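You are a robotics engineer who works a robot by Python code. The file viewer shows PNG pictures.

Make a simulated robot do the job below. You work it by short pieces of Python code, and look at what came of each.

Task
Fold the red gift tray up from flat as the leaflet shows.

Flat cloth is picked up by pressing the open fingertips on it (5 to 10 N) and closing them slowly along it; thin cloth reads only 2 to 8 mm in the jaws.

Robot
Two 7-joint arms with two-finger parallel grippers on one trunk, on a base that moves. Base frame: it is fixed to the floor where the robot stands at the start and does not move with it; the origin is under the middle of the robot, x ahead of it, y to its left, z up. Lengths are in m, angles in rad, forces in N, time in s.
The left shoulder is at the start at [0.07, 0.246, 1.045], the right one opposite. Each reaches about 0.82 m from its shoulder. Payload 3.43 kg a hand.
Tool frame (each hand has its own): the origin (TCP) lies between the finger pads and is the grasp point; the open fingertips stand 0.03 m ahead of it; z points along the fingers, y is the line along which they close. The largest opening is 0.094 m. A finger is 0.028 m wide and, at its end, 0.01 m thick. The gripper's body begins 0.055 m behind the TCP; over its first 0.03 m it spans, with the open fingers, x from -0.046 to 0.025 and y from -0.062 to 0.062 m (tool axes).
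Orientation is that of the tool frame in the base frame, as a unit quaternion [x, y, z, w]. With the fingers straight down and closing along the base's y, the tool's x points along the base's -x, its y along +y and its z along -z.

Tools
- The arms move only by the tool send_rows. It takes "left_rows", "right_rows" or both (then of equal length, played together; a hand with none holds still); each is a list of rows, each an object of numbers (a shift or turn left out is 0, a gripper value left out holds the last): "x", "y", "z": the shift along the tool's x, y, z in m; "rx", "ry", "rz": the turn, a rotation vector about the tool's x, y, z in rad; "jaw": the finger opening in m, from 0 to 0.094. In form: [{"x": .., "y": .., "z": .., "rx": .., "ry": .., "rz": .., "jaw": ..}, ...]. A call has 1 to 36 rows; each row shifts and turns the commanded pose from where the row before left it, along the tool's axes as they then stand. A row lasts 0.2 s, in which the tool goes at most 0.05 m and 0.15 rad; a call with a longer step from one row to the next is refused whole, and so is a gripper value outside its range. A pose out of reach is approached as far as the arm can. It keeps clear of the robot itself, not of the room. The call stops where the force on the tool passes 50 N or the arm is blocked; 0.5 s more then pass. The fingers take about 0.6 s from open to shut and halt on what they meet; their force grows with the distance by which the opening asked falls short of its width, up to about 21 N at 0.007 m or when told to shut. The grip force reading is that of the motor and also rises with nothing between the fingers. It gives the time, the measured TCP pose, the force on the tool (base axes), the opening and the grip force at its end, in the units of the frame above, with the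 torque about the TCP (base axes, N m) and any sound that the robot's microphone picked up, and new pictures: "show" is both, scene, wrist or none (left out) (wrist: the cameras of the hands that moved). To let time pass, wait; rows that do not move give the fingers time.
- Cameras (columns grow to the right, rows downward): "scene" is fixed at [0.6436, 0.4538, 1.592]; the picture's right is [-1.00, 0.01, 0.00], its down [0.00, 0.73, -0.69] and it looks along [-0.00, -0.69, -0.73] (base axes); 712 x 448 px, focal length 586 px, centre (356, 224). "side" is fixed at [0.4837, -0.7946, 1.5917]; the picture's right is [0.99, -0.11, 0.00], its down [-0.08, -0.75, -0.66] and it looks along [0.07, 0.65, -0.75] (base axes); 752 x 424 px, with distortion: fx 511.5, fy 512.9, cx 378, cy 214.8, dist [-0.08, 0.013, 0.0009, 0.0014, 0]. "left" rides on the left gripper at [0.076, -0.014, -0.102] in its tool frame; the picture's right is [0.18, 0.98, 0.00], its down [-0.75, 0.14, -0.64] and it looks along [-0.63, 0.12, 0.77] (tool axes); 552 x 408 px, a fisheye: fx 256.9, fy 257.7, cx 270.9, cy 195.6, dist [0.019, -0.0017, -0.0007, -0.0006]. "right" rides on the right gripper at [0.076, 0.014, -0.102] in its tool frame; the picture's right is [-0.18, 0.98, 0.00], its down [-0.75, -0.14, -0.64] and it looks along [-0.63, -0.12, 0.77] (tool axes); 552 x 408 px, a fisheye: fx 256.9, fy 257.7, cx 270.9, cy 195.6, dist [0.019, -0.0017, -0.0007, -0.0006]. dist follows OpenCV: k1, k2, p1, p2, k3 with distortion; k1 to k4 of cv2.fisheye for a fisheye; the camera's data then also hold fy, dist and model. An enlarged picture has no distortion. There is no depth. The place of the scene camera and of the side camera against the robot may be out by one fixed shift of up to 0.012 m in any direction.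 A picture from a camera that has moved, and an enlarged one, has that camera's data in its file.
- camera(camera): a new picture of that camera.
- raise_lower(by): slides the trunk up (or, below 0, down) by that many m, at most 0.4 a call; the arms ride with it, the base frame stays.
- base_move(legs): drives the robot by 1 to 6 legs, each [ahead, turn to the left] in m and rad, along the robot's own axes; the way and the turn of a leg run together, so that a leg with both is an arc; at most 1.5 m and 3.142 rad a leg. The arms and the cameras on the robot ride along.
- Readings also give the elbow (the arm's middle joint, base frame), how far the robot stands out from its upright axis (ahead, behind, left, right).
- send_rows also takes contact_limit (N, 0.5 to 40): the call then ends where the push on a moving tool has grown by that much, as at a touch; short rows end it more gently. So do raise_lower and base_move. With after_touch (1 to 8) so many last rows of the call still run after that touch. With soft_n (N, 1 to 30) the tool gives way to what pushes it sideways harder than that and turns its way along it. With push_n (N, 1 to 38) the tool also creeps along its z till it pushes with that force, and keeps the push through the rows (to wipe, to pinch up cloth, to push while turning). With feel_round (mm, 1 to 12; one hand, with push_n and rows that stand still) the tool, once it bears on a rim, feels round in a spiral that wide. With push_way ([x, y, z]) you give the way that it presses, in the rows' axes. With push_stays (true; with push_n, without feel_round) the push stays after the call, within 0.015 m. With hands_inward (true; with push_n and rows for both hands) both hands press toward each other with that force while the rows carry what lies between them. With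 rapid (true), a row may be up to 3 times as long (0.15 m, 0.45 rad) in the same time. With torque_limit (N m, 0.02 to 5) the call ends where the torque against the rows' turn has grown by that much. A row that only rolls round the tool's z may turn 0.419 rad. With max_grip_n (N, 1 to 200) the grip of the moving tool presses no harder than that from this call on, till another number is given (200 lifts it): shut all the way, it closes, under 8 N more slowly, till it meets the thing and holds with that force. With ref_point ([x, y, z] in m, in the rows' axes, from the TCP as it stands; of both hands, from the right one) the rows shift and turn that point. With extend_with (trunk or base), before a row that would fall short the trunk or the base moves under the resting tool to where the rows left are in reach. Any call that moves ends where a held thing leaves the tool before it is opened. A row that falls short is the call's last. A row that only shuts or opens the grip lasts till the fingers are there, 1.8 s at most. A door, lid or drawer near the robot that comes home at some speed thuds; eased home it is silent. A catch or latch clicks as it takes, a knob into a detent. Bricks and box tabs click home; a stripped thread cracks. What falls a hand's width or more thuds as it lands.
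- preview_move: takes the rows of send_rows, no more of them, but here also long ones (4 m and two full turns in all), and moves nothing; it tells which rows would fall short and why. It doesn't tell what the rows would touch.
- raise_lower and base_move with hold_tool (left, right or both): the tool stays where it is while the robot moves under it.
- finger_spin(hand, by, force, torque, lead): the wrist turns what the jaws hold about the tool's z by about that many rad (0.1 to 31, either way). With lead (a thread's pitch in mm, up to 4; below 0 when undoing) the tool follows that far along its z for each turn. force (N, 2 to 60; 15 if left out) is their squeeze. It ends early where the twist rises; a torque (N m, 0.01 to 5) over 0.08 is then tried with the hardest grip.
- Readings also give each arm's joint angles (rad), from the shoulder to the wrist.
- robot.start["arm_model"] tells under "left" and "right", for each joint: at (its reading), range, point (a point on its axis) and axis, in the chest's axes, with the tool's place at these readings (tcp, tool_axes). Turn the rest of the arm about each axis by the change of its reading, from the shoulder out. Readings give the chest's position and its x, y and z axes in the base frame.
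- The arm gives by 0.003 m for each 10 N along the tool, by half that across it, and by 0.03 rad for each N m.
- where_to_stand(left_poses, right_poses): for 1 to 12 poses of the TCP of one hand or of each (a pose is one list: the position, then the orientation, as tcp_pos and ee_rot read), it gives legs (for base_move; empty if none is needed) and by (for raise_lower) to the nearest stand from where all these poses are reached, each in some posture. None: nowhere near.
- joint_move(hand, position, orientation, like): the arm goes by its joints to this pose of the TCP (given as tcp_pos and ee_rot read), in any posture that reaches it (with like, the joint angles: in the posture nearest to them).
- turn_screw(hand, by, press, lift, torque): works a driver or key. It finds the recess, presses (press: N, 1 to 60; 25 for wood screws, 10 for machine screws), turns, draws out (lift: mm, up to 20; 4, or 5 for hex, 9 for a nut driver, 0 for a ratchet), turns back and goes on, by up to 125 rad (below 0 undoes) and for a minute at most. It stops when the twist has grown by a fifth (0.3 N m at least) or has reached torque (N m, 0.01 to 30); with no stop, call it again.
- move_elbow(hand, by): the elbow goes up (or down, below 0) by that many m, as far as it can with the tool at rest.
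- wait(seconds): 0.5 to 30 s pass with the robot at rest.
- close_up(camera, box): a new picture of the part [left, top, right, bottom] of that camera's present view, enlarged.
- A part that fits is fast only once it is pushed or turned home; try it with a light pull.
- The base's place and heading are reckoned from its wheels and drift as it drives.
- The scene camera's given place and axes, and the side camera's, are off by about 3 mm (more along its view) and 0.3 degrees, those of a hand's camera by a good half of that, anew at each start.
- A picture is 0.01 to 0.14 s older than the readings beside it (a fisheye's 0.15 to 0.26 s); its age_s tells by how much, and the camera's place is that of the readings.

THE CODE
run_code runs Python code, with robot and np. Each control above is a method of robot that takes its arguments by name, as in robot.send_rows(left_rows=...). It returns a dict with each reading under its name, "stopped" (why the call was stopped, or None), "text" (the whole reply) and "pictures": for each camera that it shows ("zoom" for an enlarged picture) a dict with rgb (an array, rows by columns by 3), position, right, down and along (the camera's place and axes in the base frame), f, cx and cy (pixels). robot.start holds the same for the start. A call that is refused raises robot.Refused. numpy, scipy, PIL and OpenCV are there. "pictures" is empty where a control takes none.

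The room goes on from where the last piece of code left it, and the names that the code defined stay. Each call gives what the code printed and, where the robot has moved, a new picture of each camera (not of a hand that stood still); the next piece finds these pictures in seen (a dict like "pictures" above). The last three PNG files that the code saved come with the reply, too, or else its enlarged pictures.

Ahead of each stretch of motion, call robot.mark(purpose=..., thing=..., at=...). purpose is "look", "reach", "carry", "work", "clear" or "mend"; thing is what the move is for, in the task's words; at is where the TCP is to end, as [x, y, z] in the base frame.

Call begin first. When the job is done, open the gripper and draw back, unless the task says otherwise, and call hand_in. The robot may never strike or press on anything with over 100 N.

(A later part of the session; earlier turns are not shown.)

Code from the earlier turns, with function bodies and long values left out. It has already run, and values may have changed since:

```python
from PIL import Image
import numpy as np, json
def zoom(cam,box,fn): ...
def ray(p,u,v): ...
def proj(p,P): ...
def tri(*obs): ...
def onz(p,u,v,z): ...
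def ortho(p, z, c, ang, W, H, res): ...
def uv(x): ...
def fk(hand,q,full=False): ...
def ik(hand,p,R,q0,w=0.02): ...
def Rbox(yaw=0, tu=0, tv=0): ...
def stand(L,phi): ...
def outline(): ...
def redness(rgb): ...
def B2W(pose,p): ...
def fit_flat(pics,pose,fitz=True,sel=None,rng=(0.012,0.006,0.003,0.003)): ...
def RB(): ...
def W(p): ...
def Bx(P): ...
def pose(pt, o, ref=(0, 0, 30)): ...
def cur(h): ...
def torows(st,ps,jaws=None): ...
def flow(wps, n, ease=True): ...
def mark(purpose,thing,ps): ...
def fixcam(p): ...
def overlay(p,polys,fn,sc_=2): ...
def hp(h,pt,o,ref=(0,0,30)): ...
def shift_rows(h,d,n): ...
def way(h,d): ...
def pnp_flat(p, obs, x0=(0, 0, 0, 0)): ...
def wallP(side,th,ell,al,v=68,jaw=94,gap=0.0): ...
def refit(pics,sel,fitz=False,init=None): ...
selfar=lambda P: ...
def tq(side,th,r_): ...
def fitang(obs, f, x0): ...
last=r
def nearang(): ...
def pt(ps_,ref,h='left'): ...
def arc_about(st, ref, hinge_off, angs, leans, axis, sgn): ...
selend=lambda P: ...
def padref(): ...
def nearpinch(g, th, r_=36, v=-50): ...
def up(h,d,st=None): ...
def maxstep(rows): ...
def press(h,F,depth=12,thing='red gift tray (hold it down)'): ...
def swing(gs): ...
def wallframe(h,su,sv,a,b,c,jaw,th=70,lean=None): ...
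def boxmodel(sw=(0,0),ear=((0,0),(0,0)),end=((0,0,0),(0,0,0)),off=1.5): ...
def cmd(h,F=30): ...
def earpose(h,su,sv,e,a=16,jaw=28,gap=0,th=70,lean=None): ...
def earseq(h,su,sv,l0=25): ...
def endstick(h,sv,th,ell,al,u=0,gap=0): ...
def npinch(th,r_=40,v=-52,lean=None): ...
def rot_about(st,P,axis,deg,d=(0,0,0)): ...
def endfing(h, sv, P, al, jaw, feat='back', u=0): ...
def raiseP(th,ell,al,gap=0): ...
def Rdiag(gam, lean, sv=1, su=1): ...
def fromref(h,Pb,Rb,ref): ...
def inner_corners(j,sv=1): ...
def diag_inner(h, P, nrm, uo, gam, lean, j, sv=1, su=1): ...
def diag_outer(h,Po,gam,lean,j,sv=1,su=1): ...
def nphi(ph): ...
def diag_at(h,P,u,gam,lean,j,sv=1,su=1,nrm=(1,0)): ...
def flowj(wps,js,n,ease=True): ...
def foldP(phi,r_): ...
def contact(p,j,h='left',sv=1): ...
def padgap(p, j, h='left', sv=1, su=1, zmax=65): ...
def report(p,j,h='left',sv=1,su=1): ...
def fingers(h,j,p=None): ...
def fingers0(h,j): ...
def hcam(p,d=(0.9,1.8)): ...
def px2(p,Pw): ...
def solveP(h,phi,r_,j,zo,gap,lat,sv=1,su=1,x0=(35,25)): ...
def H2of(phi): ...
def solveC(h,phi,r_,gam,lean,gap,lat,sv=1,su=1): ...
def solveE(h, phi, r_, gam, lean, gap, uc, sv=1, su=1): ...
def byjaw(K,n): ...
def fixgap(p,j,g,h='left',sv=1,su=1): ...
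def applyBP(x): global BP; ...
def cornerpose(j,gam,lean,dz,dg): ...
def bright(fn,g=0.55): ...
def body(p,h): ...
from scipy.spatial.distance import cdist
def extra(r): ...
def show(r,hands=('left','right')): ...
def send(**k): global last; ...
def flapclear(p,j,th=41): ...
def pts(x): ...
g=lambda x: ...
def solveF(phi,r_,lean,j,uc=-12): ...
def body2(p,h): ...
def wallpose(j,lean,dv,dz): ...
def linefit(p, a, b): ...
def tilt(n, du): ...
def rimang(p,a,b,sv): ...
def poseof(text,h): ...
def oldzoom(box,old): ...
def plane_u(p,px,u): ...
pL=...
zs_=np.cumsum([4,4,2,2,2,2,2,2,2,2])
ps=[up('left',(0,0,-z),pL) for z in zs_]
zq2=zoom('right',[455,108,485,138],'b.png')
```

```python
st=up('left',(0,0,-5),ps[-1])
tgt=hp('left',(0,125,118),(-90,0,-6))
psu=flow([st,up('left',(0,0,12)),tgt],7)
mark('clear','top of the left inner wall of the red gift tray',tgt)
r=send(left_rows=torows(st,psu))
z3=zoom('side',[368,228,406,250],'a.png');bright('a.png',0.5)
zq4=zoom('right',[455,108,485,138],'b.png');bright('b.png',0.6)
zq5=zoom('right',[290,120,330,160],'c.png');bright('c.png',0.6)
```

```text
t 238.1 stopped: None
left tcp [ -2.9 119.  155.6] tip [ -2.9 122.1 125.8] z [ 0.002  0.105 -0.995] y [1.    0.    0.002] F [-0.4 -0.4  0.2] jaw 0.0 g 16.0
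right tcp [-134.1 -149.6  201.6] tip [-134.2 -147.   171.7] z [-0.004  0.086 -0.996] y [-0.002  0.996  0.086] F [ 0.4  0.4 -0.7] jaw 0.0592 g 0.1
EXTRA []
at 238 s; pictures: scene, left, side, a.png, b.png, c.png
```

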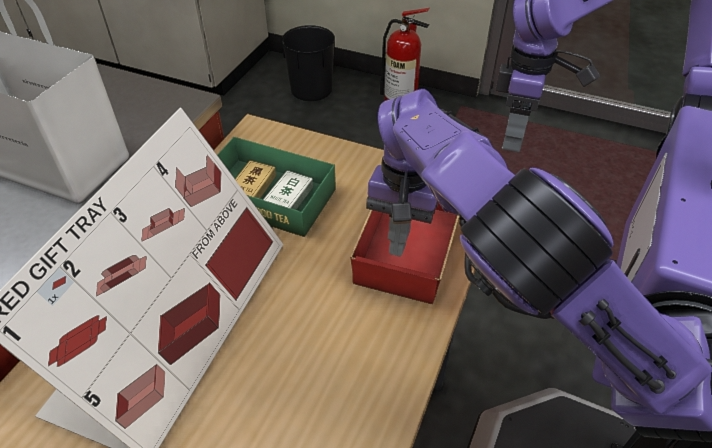

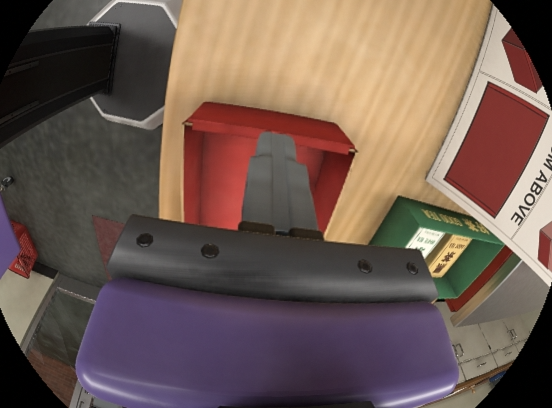

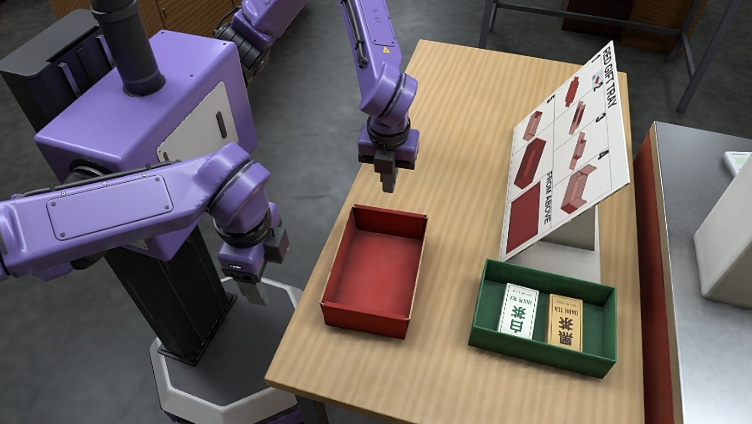

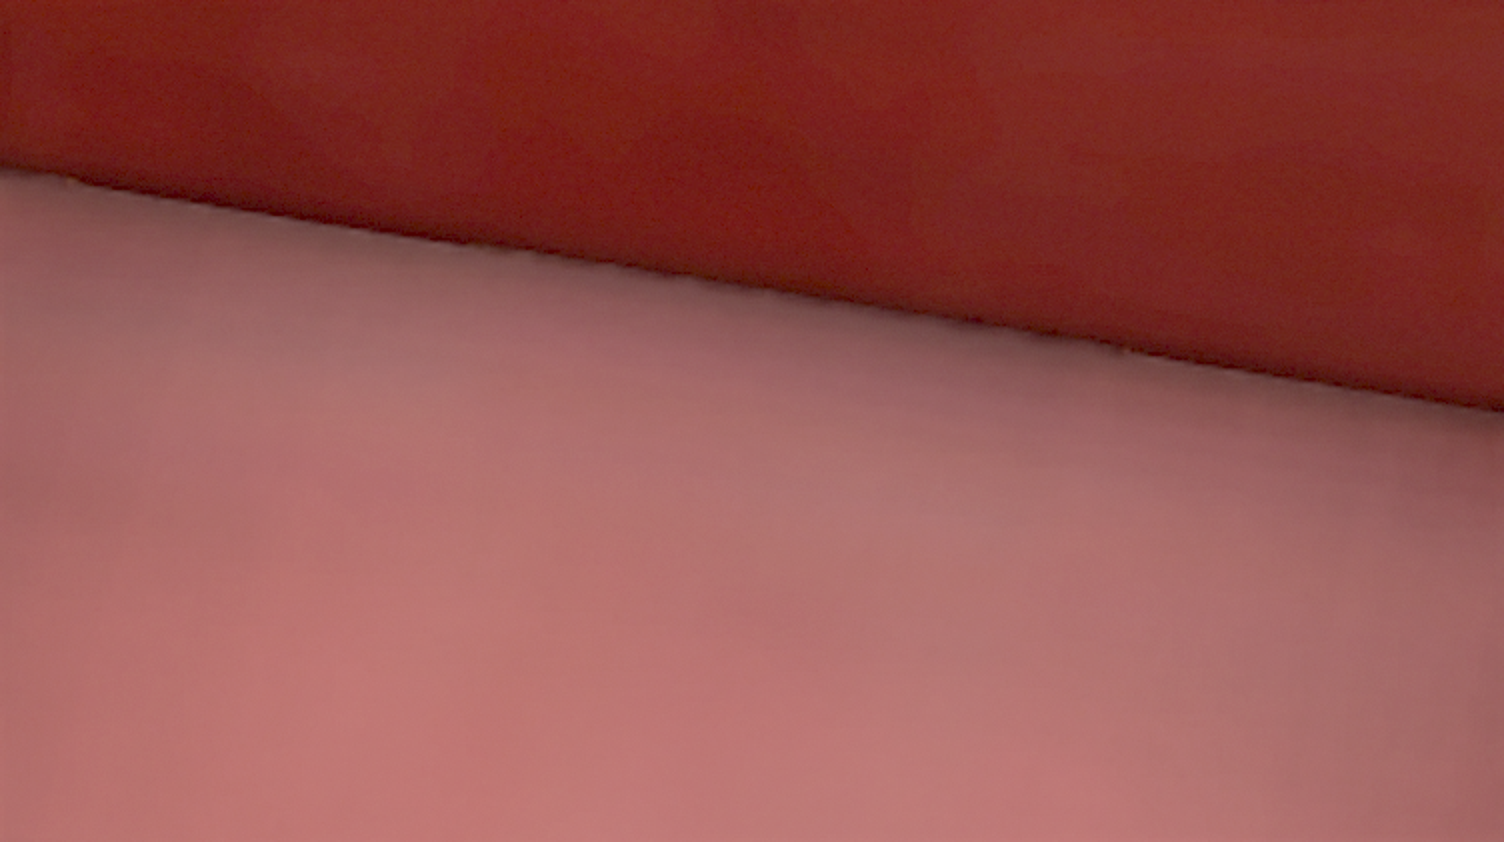

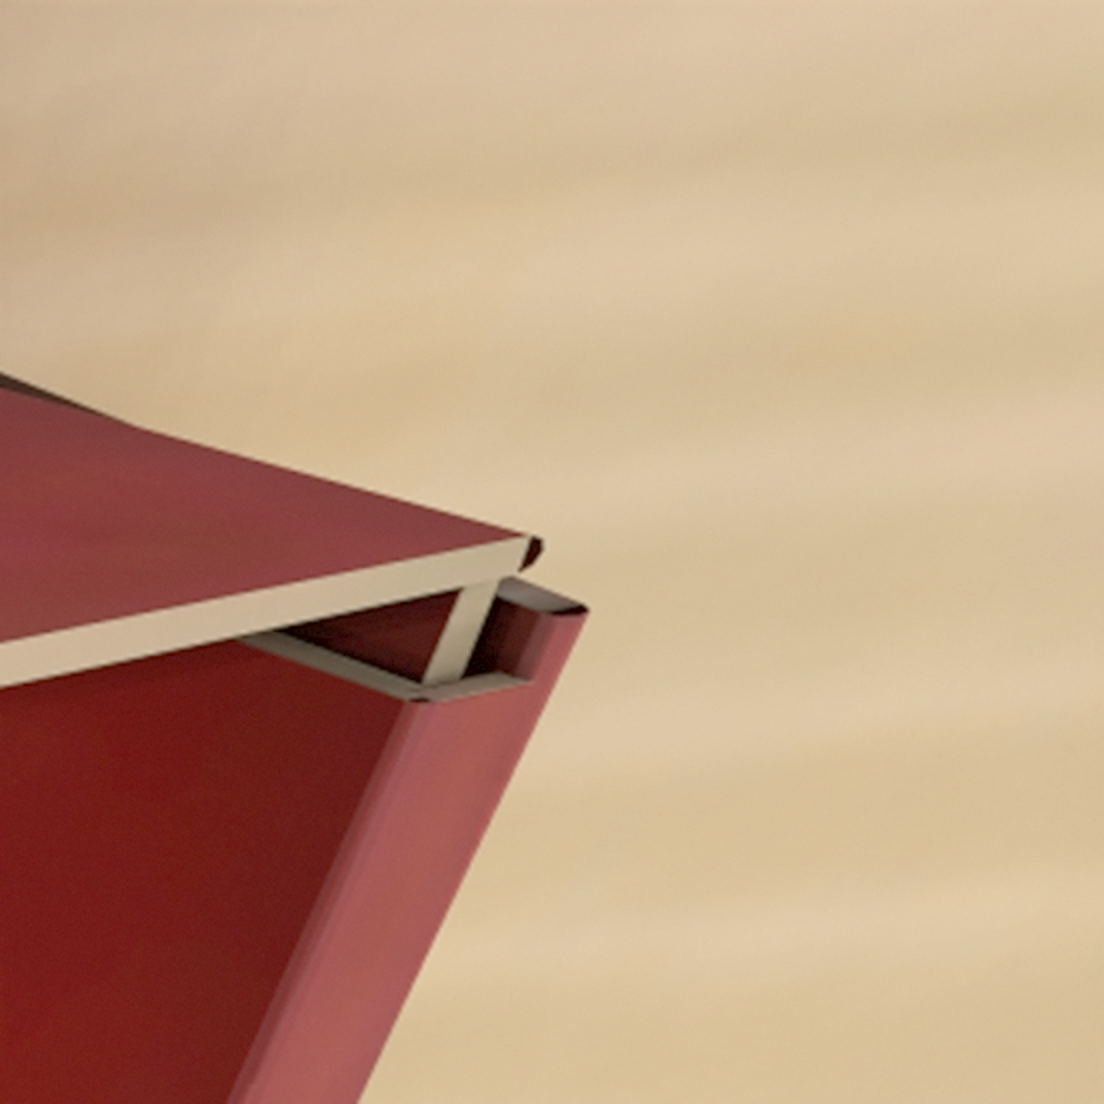

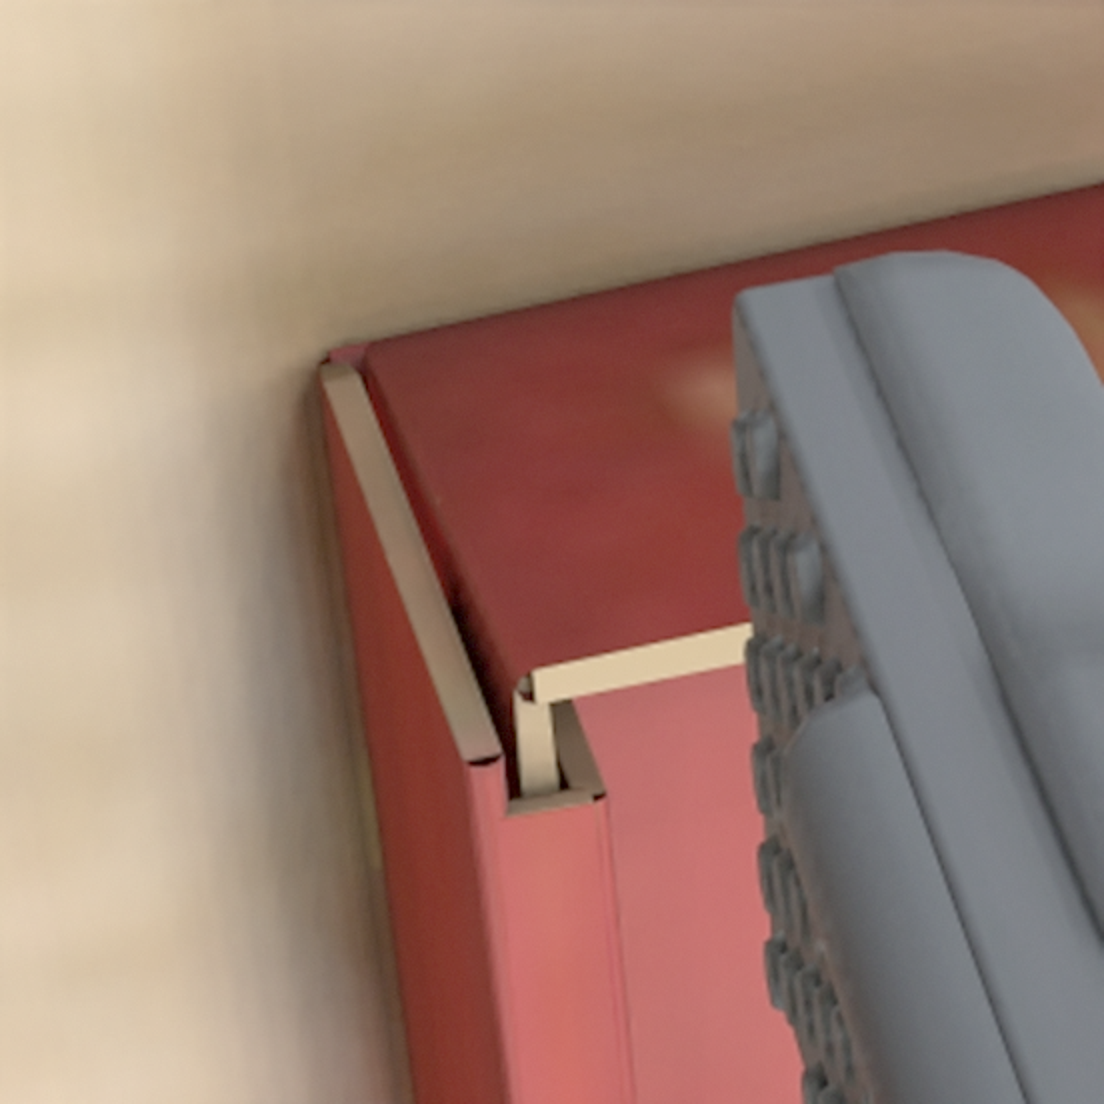

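```python
def plane_z(p,px,z):
    o,d=ray(p,(px[0]+.5)/2-.5,(px[1]+.5)/2-.5);o=Bx(o);d=RB().T@d;return o+d*(z-o[2])/d[2]
Pi=plane_z(zq5,(603,799),71);print('rim inner corner (raw)',Pi.round(1))
st=cur('right');o=(0,0,12)
tgt=pose((0,Pi[1]-0.5,82),o,(0,0,30))
psR=flow([st,pose((-45,-122,128),(0,0,7)),pose((-4,Pi[1]-1,98),o),tgt],11)
rowsR=torows(st,psR,[0.04,0.02,0.0]+[None]*8)
stl=cur('left');tl=hp('left',(-75,255,185),(-70,0,4))
psL=flow([stl,tl],11);rowsL=torows(stl,psL,[None,0.02,0.04,0.06,0.08]+[None]*6)
print(min(cdist(body2(a,'right'),body2(b,'left')).min() for a,b in zip(psR,psL))*1000)
pv=robot.preview_move(right_rows=rowsR+torows(tgt,[up('right',(0,0,-28),tgt)]),left_rows=rowsL+[{}])['text'];print(pv,maxstep(rowsR),maxstep(rowsL))
if 'every row' in pv:
    mark('reach','top of the right inner wall of the red gift tray',tgt)
    r=send(right_rows=rowsR,left_rows=rowsL);pR=tgt
    za=zoom('right',[215,40,335,160],'a.png');bright('a.png',0.6)
    zc0=zoom('scene',[395,178,445,208],'c.png');bright('c.png',0.5)
```

```text
rim inner corner (raw) [ -63.3 -105.6   71. ]
168.24222999888
every row is in reach (np.float64(0.0212), np.float64(0.042)) (np.float64(0.0201), np.float64(0.047))
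t 241.5 stopped: None
left tcp [-76.6 255.3 219.8] tip [-76.6 253.4 189.9] z [-0.001 -0.062 -0.998] y [ 0.939  0.342 -0.022] F [ 0.   0.  -0.2] jaw 0.0802 g 0.0
right tcp [  -2.3 -102.3  110.3] tip [  -2.5 -108.5   80.9] z [-0.005 -0.206 -0.978] y [ 0.001  0.978 -0.206] F [ 0.3 -0.3 -0.1] jaw 0.0 g 15.3
EXTRA []
at 242 s; pictures: scene, right, left, side, a.png, c.png
```

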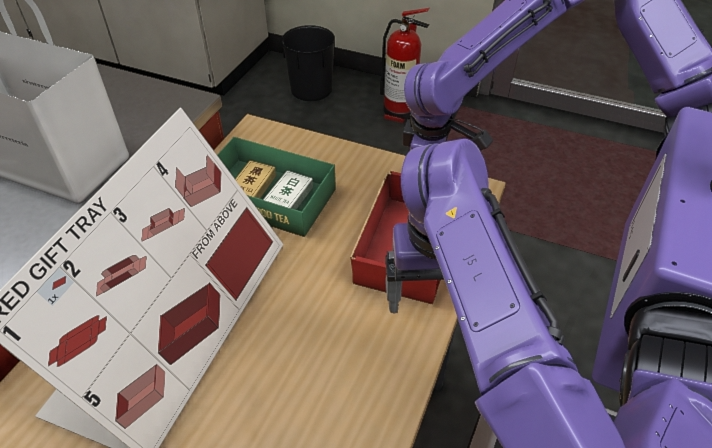

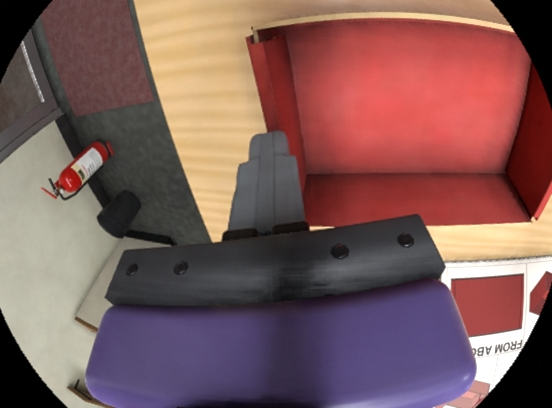

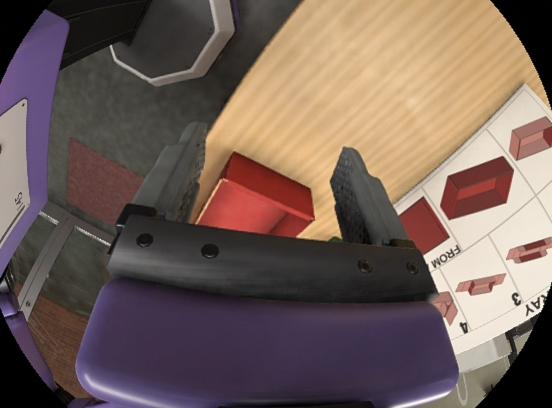

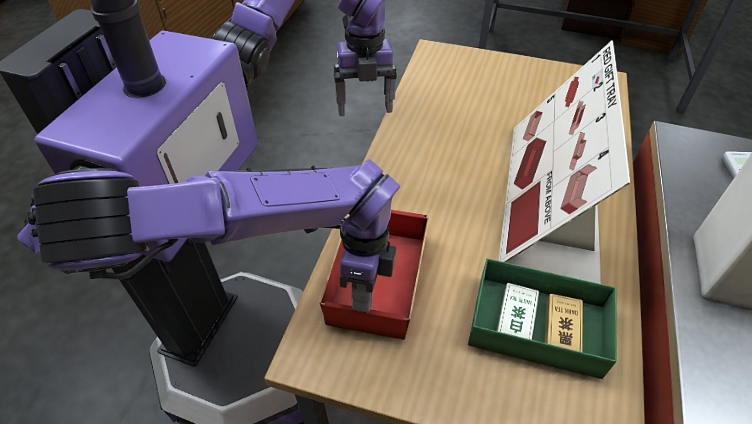

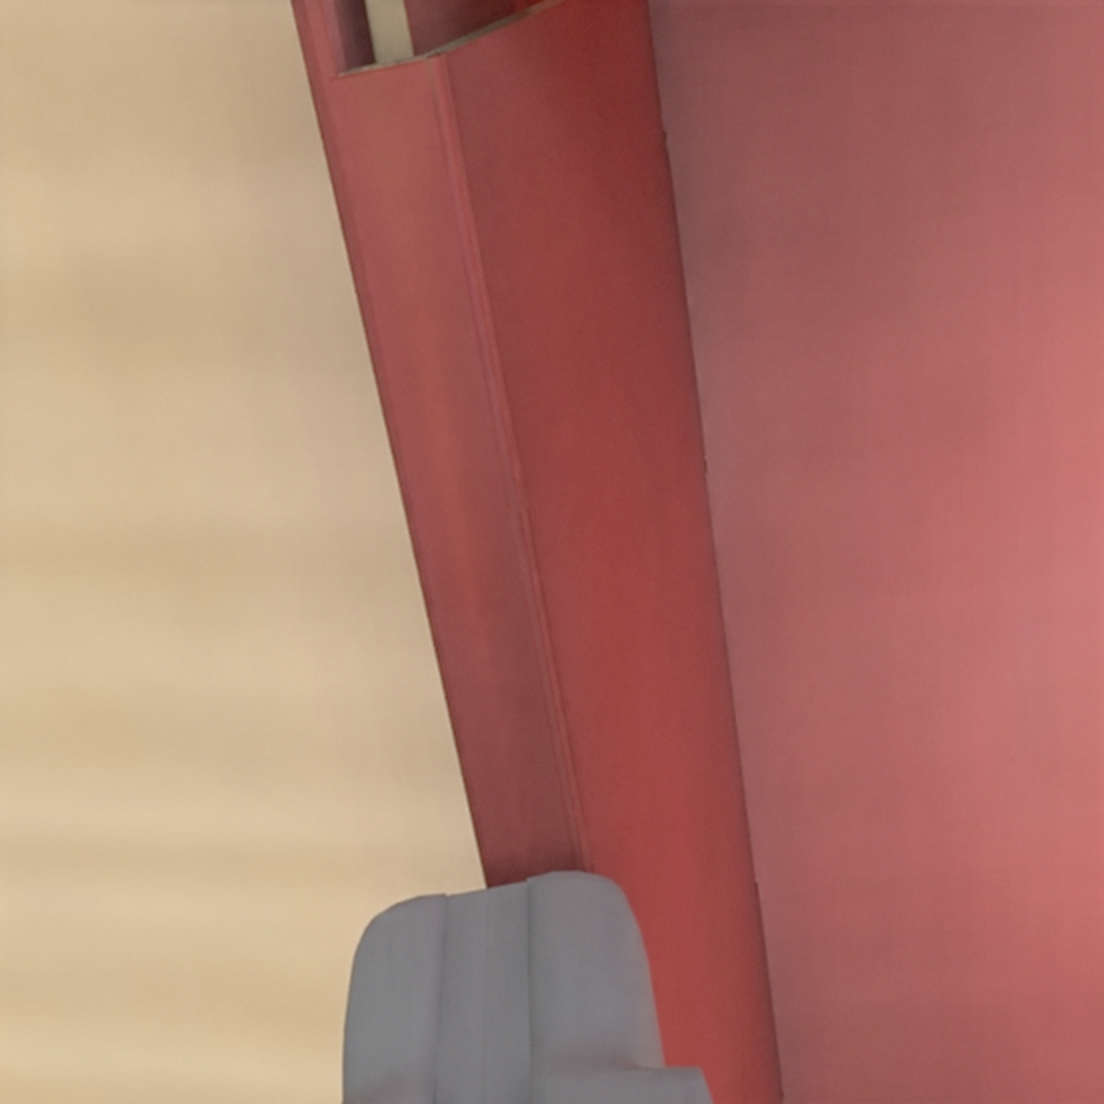

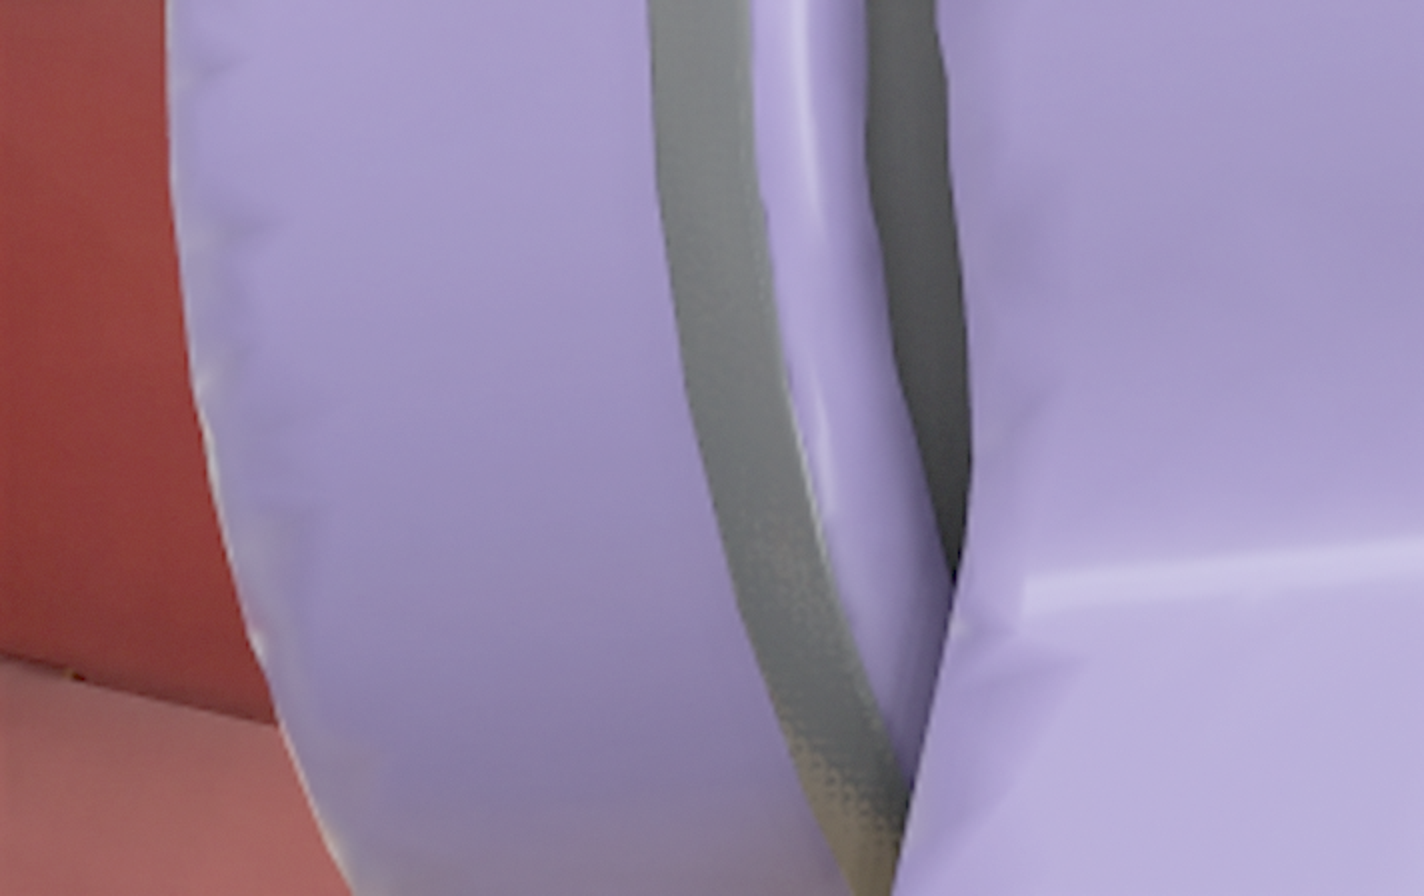

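```python
Pe=plane_z(za,(590,866),70.5);Po=plane_z(za,(484,880),69.5);print(Pe.round(1),Po.round(1))
st=cur('right');tip=Bx(st[0]+st[1][:,2]*0.03);dv=float(np.clip(Pe[1]-0.8-tip[1],-3,5));print(dv)
zs_=np.cumsum([3,3,2,2,2,2,2,2,2,2,1.5])
ps=[up('right',(0,dv*min(1,(i+1)/2),-z),st) for i,z in enumerate(zs_)]
mark('work','top of the right inner wall of the red gift tray (press the tabs home)',up('right',(0,dv,-11),st))
r=send(right_rows=torows(st,ps),contact_limit=32)
za=zoom('right',[215,40,335,160],'a.png');bright('a.png',0.6)
zc1=zoom('scene',[395,178,445,208],'c.png');bright('c.png',0.5)
```

```text
[ -10.7 -102.    70.5] [  -9.7 -110.9   69.5]
5.0
t 244.2 stopped: None
left tcp [-78.4 254.7 220.4] tip [-78.4 252.7 190.5] z [ 0.    -0.064 -0.998] y [ 0.939  0.342 -0.022] F [-0.   0.1  0.8] jaw 0.0802 g 0.0
right tcp [ -1.  -94.7  97.6] tip [  -0.8 -101.2   68.3] z [ 0.005 -0.217 -0.976] y [-0.002  0.976 -0.217] F [-0.2 -1.3 23.5] jaw 0.0 g 15.5
EXTRA []
at 244 s; pictures: scene, right, side, a.png, c.png
```

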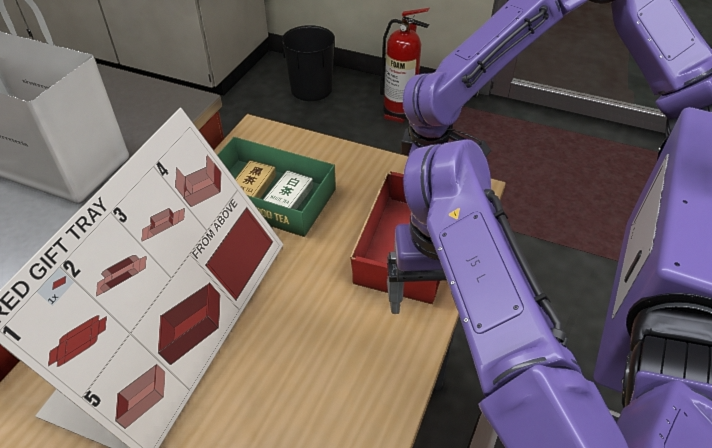

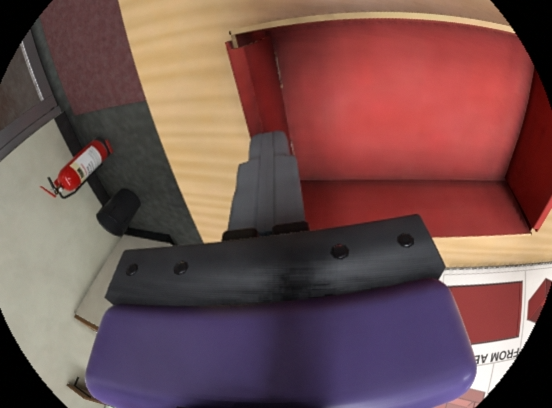

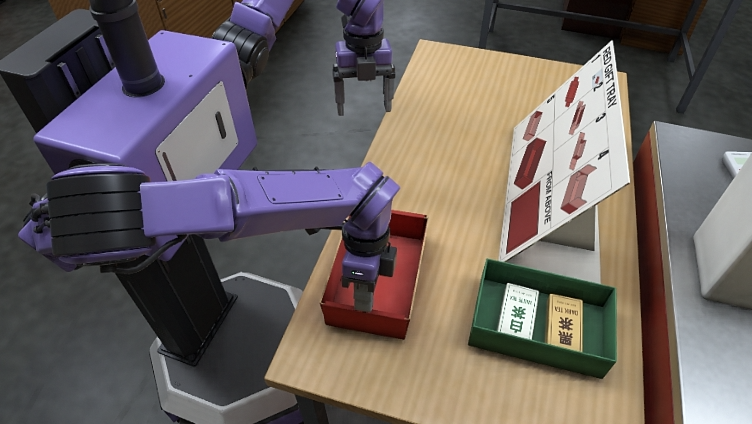

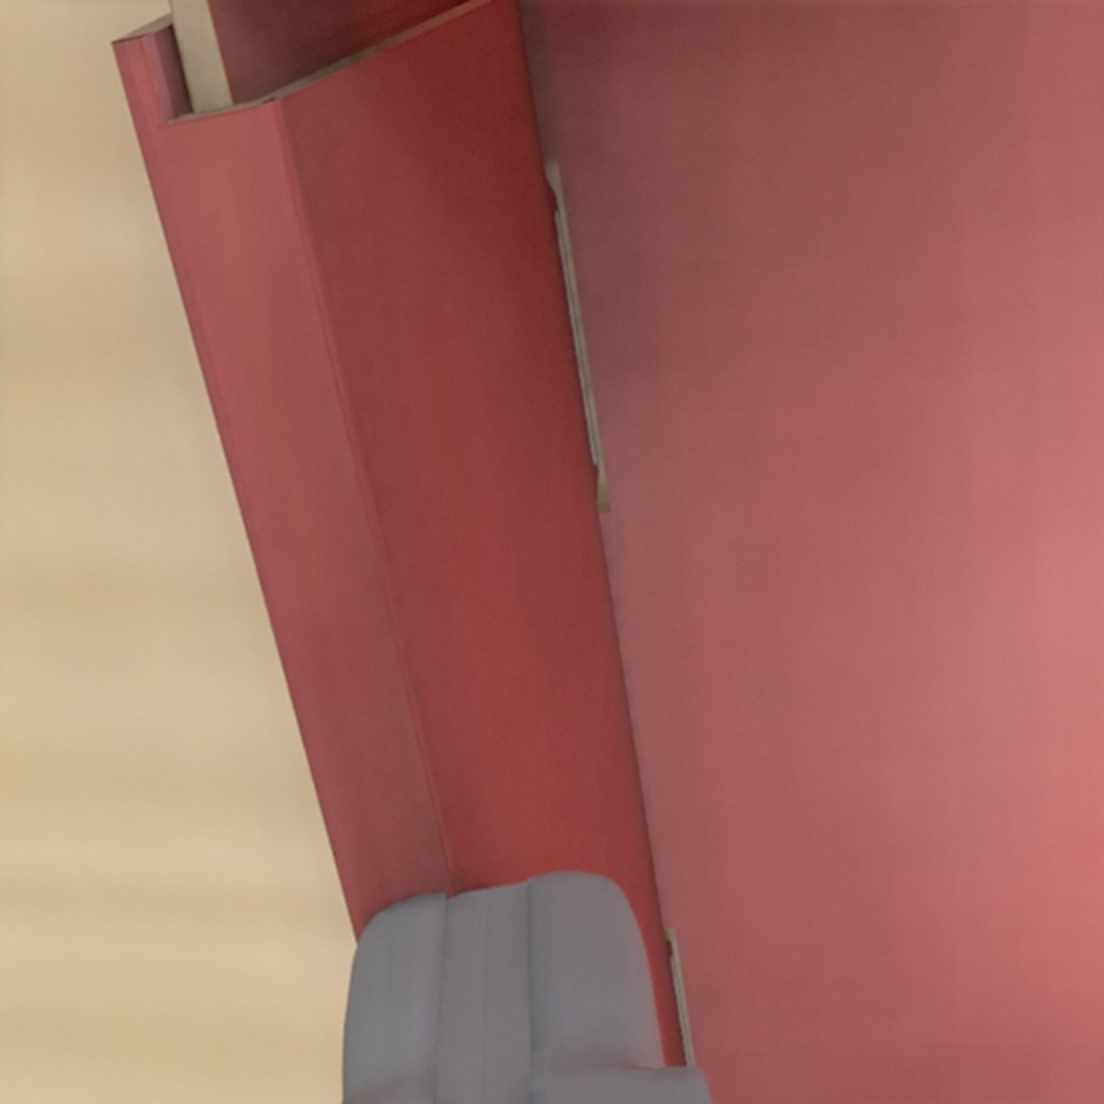

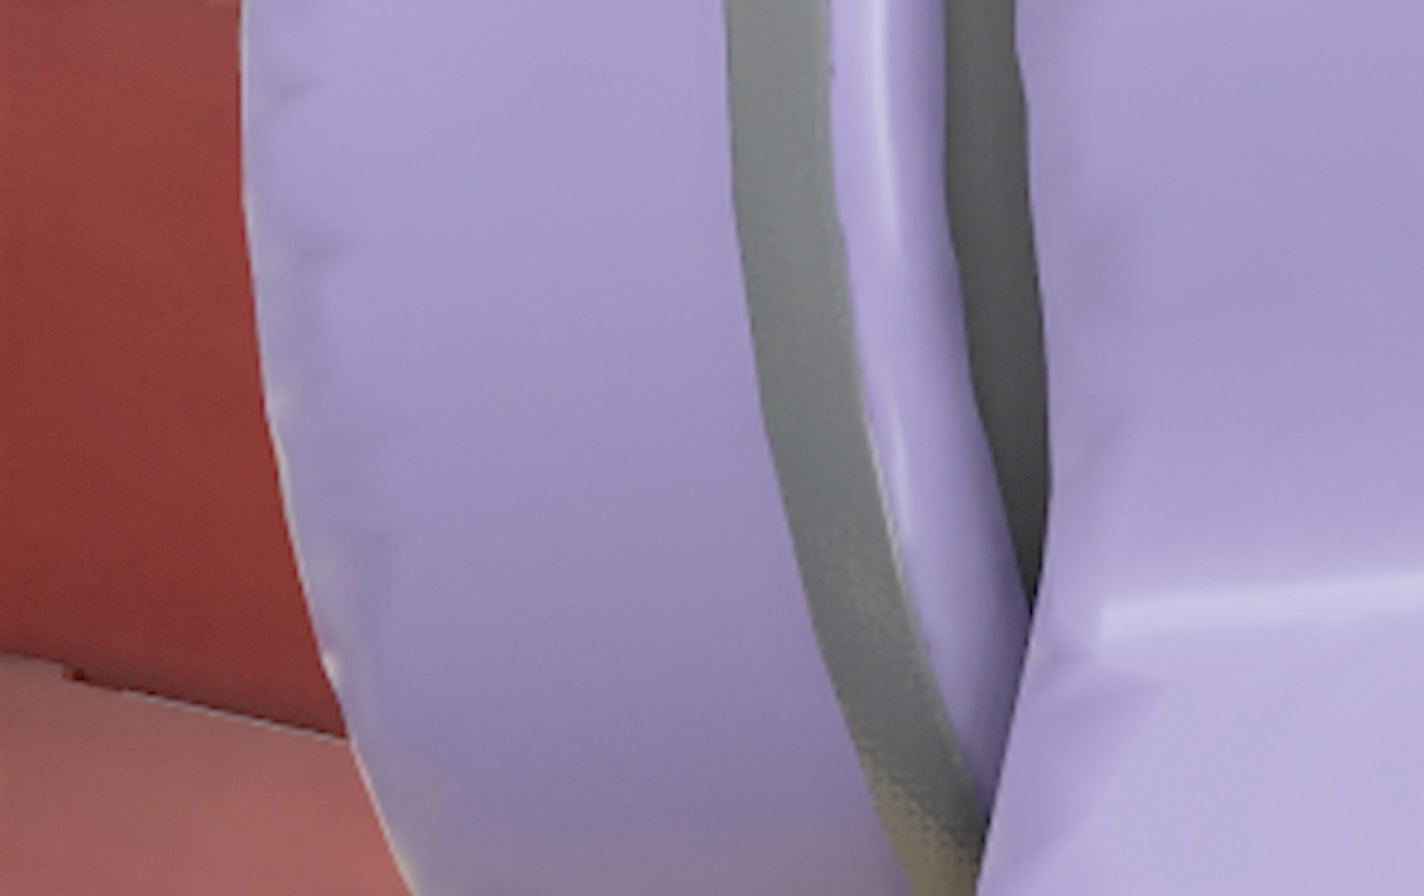

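```python
print(ps[-1])
print(cur('right'))
print(last['text'][:1500])
```

```text
(array([ 0.5133, -0.3474,  0.8838]), array([[-0.9481,  0.3102, -0.0699],
       [ 0.3179,  0.928 , -0.1941],
       [ 0.0047, -0.2063, -0.9785]]))
(array([ 0.5154, -0.3453,  0.8946]), array([[-0.9496,  0.307 , -0.0636],
       [ 0.3135,  0.9267, -0.2073],
       [-0.0047, -0.2168, -0.9762]]))
t: 244.2
left_tcp_pos: [0.5524, 0.0106, 1.0174]
left_ee_rot: [0.697, 0.717, -0.029, 0.014]
left_ft_force: [0.0, 0.1, 0.8]
left_moment: [0.02, -0.03, 0.0]
left_grip_width: 0.0802
left_grasp_force: 0.0
left_joint angles: [2.848, 1.052, 0.77, 2.25, -0.319, -1.82, 0.429]
left_elbow: [0.4769, 0.3454, 1.1886]
right_tcp_pos: [0.5154, -0.3453, 0.8946]
right_ee_rot: [0.158, 0.981, -0.108, -0.015]
right_ft_force: [-0.6, -1.2, 23.5]
right_moment: [-0.2, 0.25, -0.01]
right_grip_width: 0.0
right_grasp_force: 15.5
right_joint angles: [2.356, 0.321, 0.784, 1.813, -0.592, -1.449, 1.339]
right_elbow: [0.2585, -0.4432, 1.2285]
right joints allow a turn about the tool's z of: [2.269, -5.236]
trunk travel left (down, up): [-0.624, 0.216]
robot x, y, heading: [0.1383, -0.0313, -0.451]
stands out: [0.521, 0.272, 0.564, 0.388]
chest position: [0.1416, -0.0322, 1.043]
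chest axes: [[0.9003, -0.4352, 0.0024], [0.4352, 0.9003, -0.0006], [-0.0019, 0.0016, 1.0]]
at 244 s; pictures: none, as the robot has not moved
```

```python
st=ps[-1]
w1=up('right',(0,0,14))
w2=up('right',(-4,-3,45))
goal=hp('right',(-135,-150,165),(0,0,-5))
pp=flow([st,w1,w2,goal],10)
j=[None,None,None,None,0.02,0.04,0.06,0.08,0.08,0.08]
rows=torows(st,pp,j)
print(maxstep(rows))
for q,_ in pp: print(np.round(q,4))
pv=robot.preview_move(right_rows=rows)
print(pv['text'][:600])
```

```text
(np.float64(0.0284), np.float64(0.055))
[ 0.5148 -0.346   0.8947]
[ 0.5153 -0.3453  0.9122]
[ 0.5119 -0.3465  0.9355]
[ 0.5042 -0.348   0.9514]
[ 0.4892 -0.3495  0.9662]
[ 0.4673 -0.3511  0.9789]
[ 0.4407 -0.3527  0.9882]
[ 0.4129 -0.3542  0.9937]
[ 0.3883 -0.3553  0.996 ]
[ 0.3716 -0.3561  0.9964]
every row is in reach
at 244 s; pictures: scene, side
```

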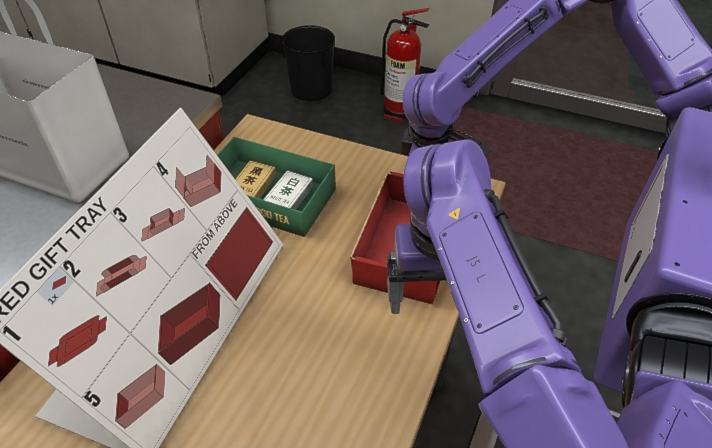

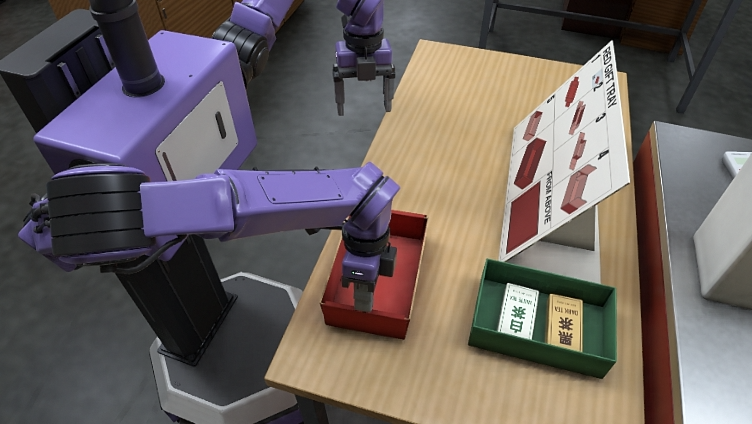

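```python
mark('clear','red gift tray',goal)
r=send(right_rows=rows)
zoom('scene',[395,178,445,208],'a.png');bright('a.png',0.5)
zoom('side',[305,195,445,350],'b.png')
zoom('side',[368,228,406,250],'c.png');bright('c.png',0.5)
```

```text
t 246.9 stopped: None
left tcp [-75.8 254.8 219.9] tip [-75.8 252.8 190. ] z [ 0.002 -0.065 -0.998] y [ 0.939  0.344 -0.021] F [0.2 0.5 0.3] jaw 0.0802 g 0.1
right tcp [-132.3 -147.3  201.5] tip [-132.  -144.8  171.6] z [ 0.008  0.084 -0.996] y [-0.002  0.996  0.084] F [-0.6 -0.1 -0.6] jaw 0.0803 g 0.0
EXTRA []
at 247 s; pictures: scene, right, side, a.png, b.png, c.png
```

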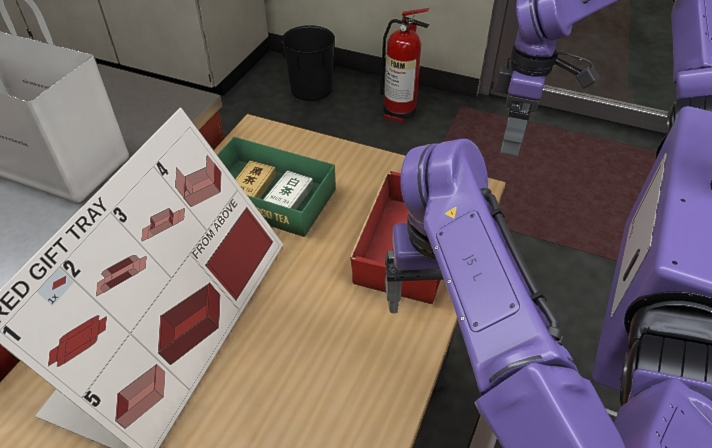

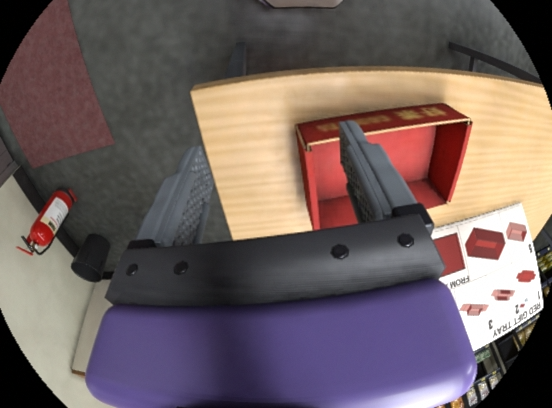

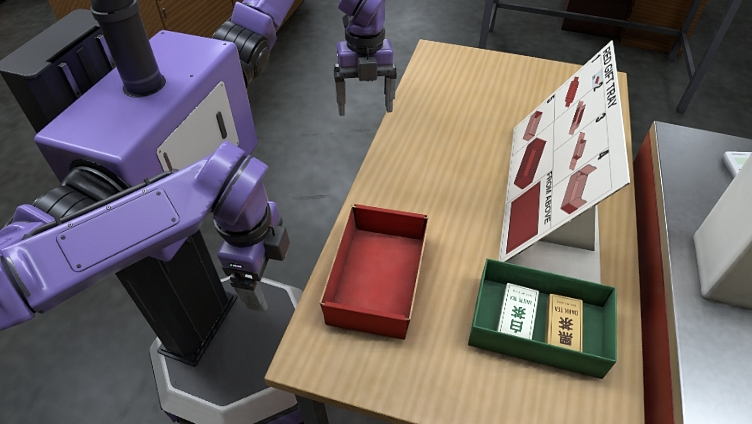

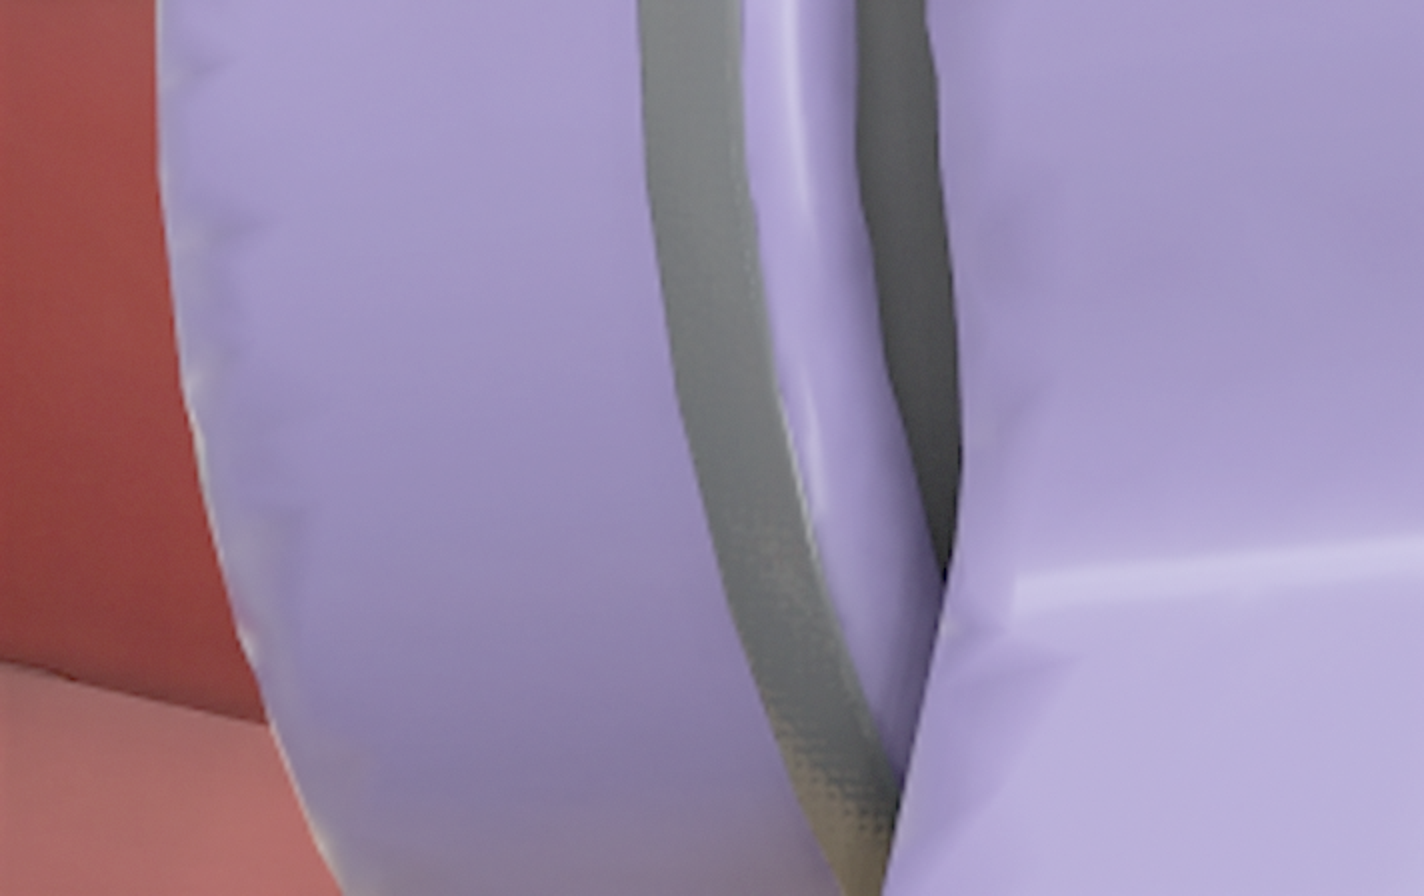

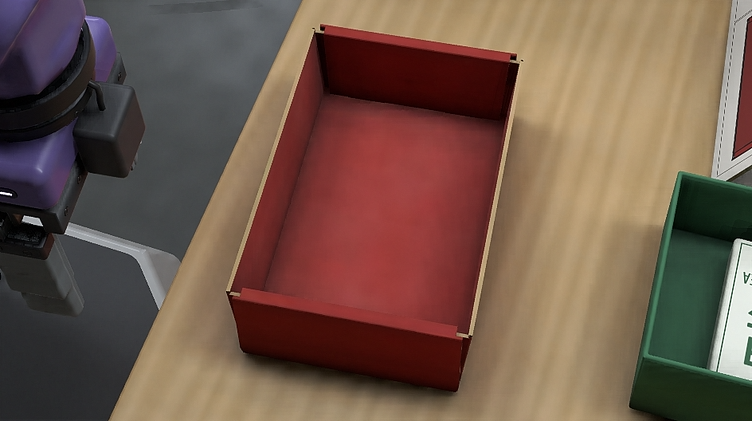

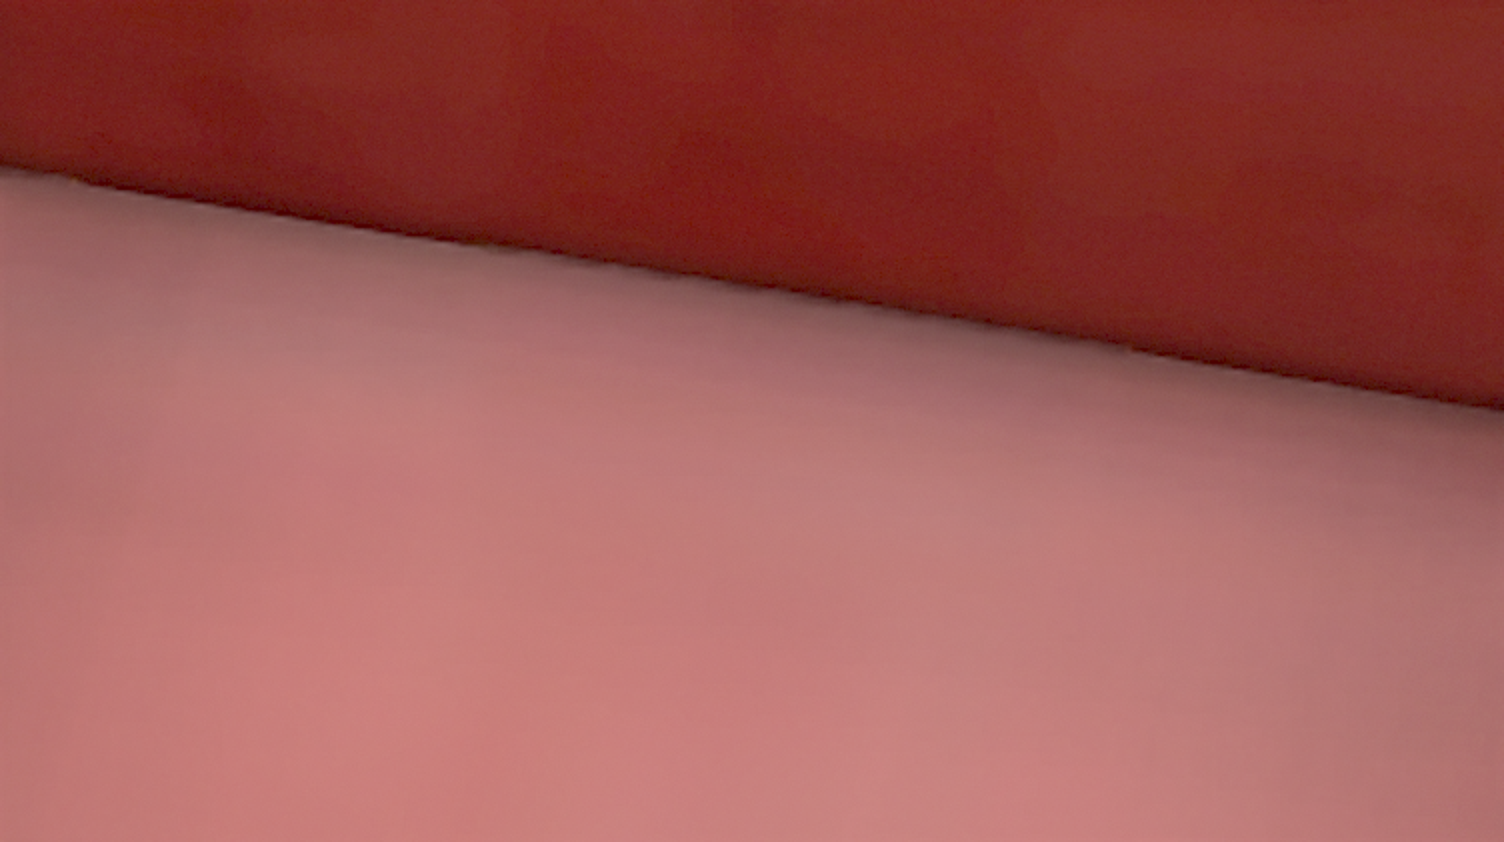

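```python
zoom('scene',[380,168,425,208],'a.png');bright('a.png',0.5)
p=robot.camera(camera='left')['pictures']['left'];Image.fromarray(p['rgb']).resize((1104,816),Image.BICUBIC).save('b.png')
zoom('scene',[0,100,300,448],'c.png')
```

```text
at 247 s; pictures: a.png, b.png, c.png
```

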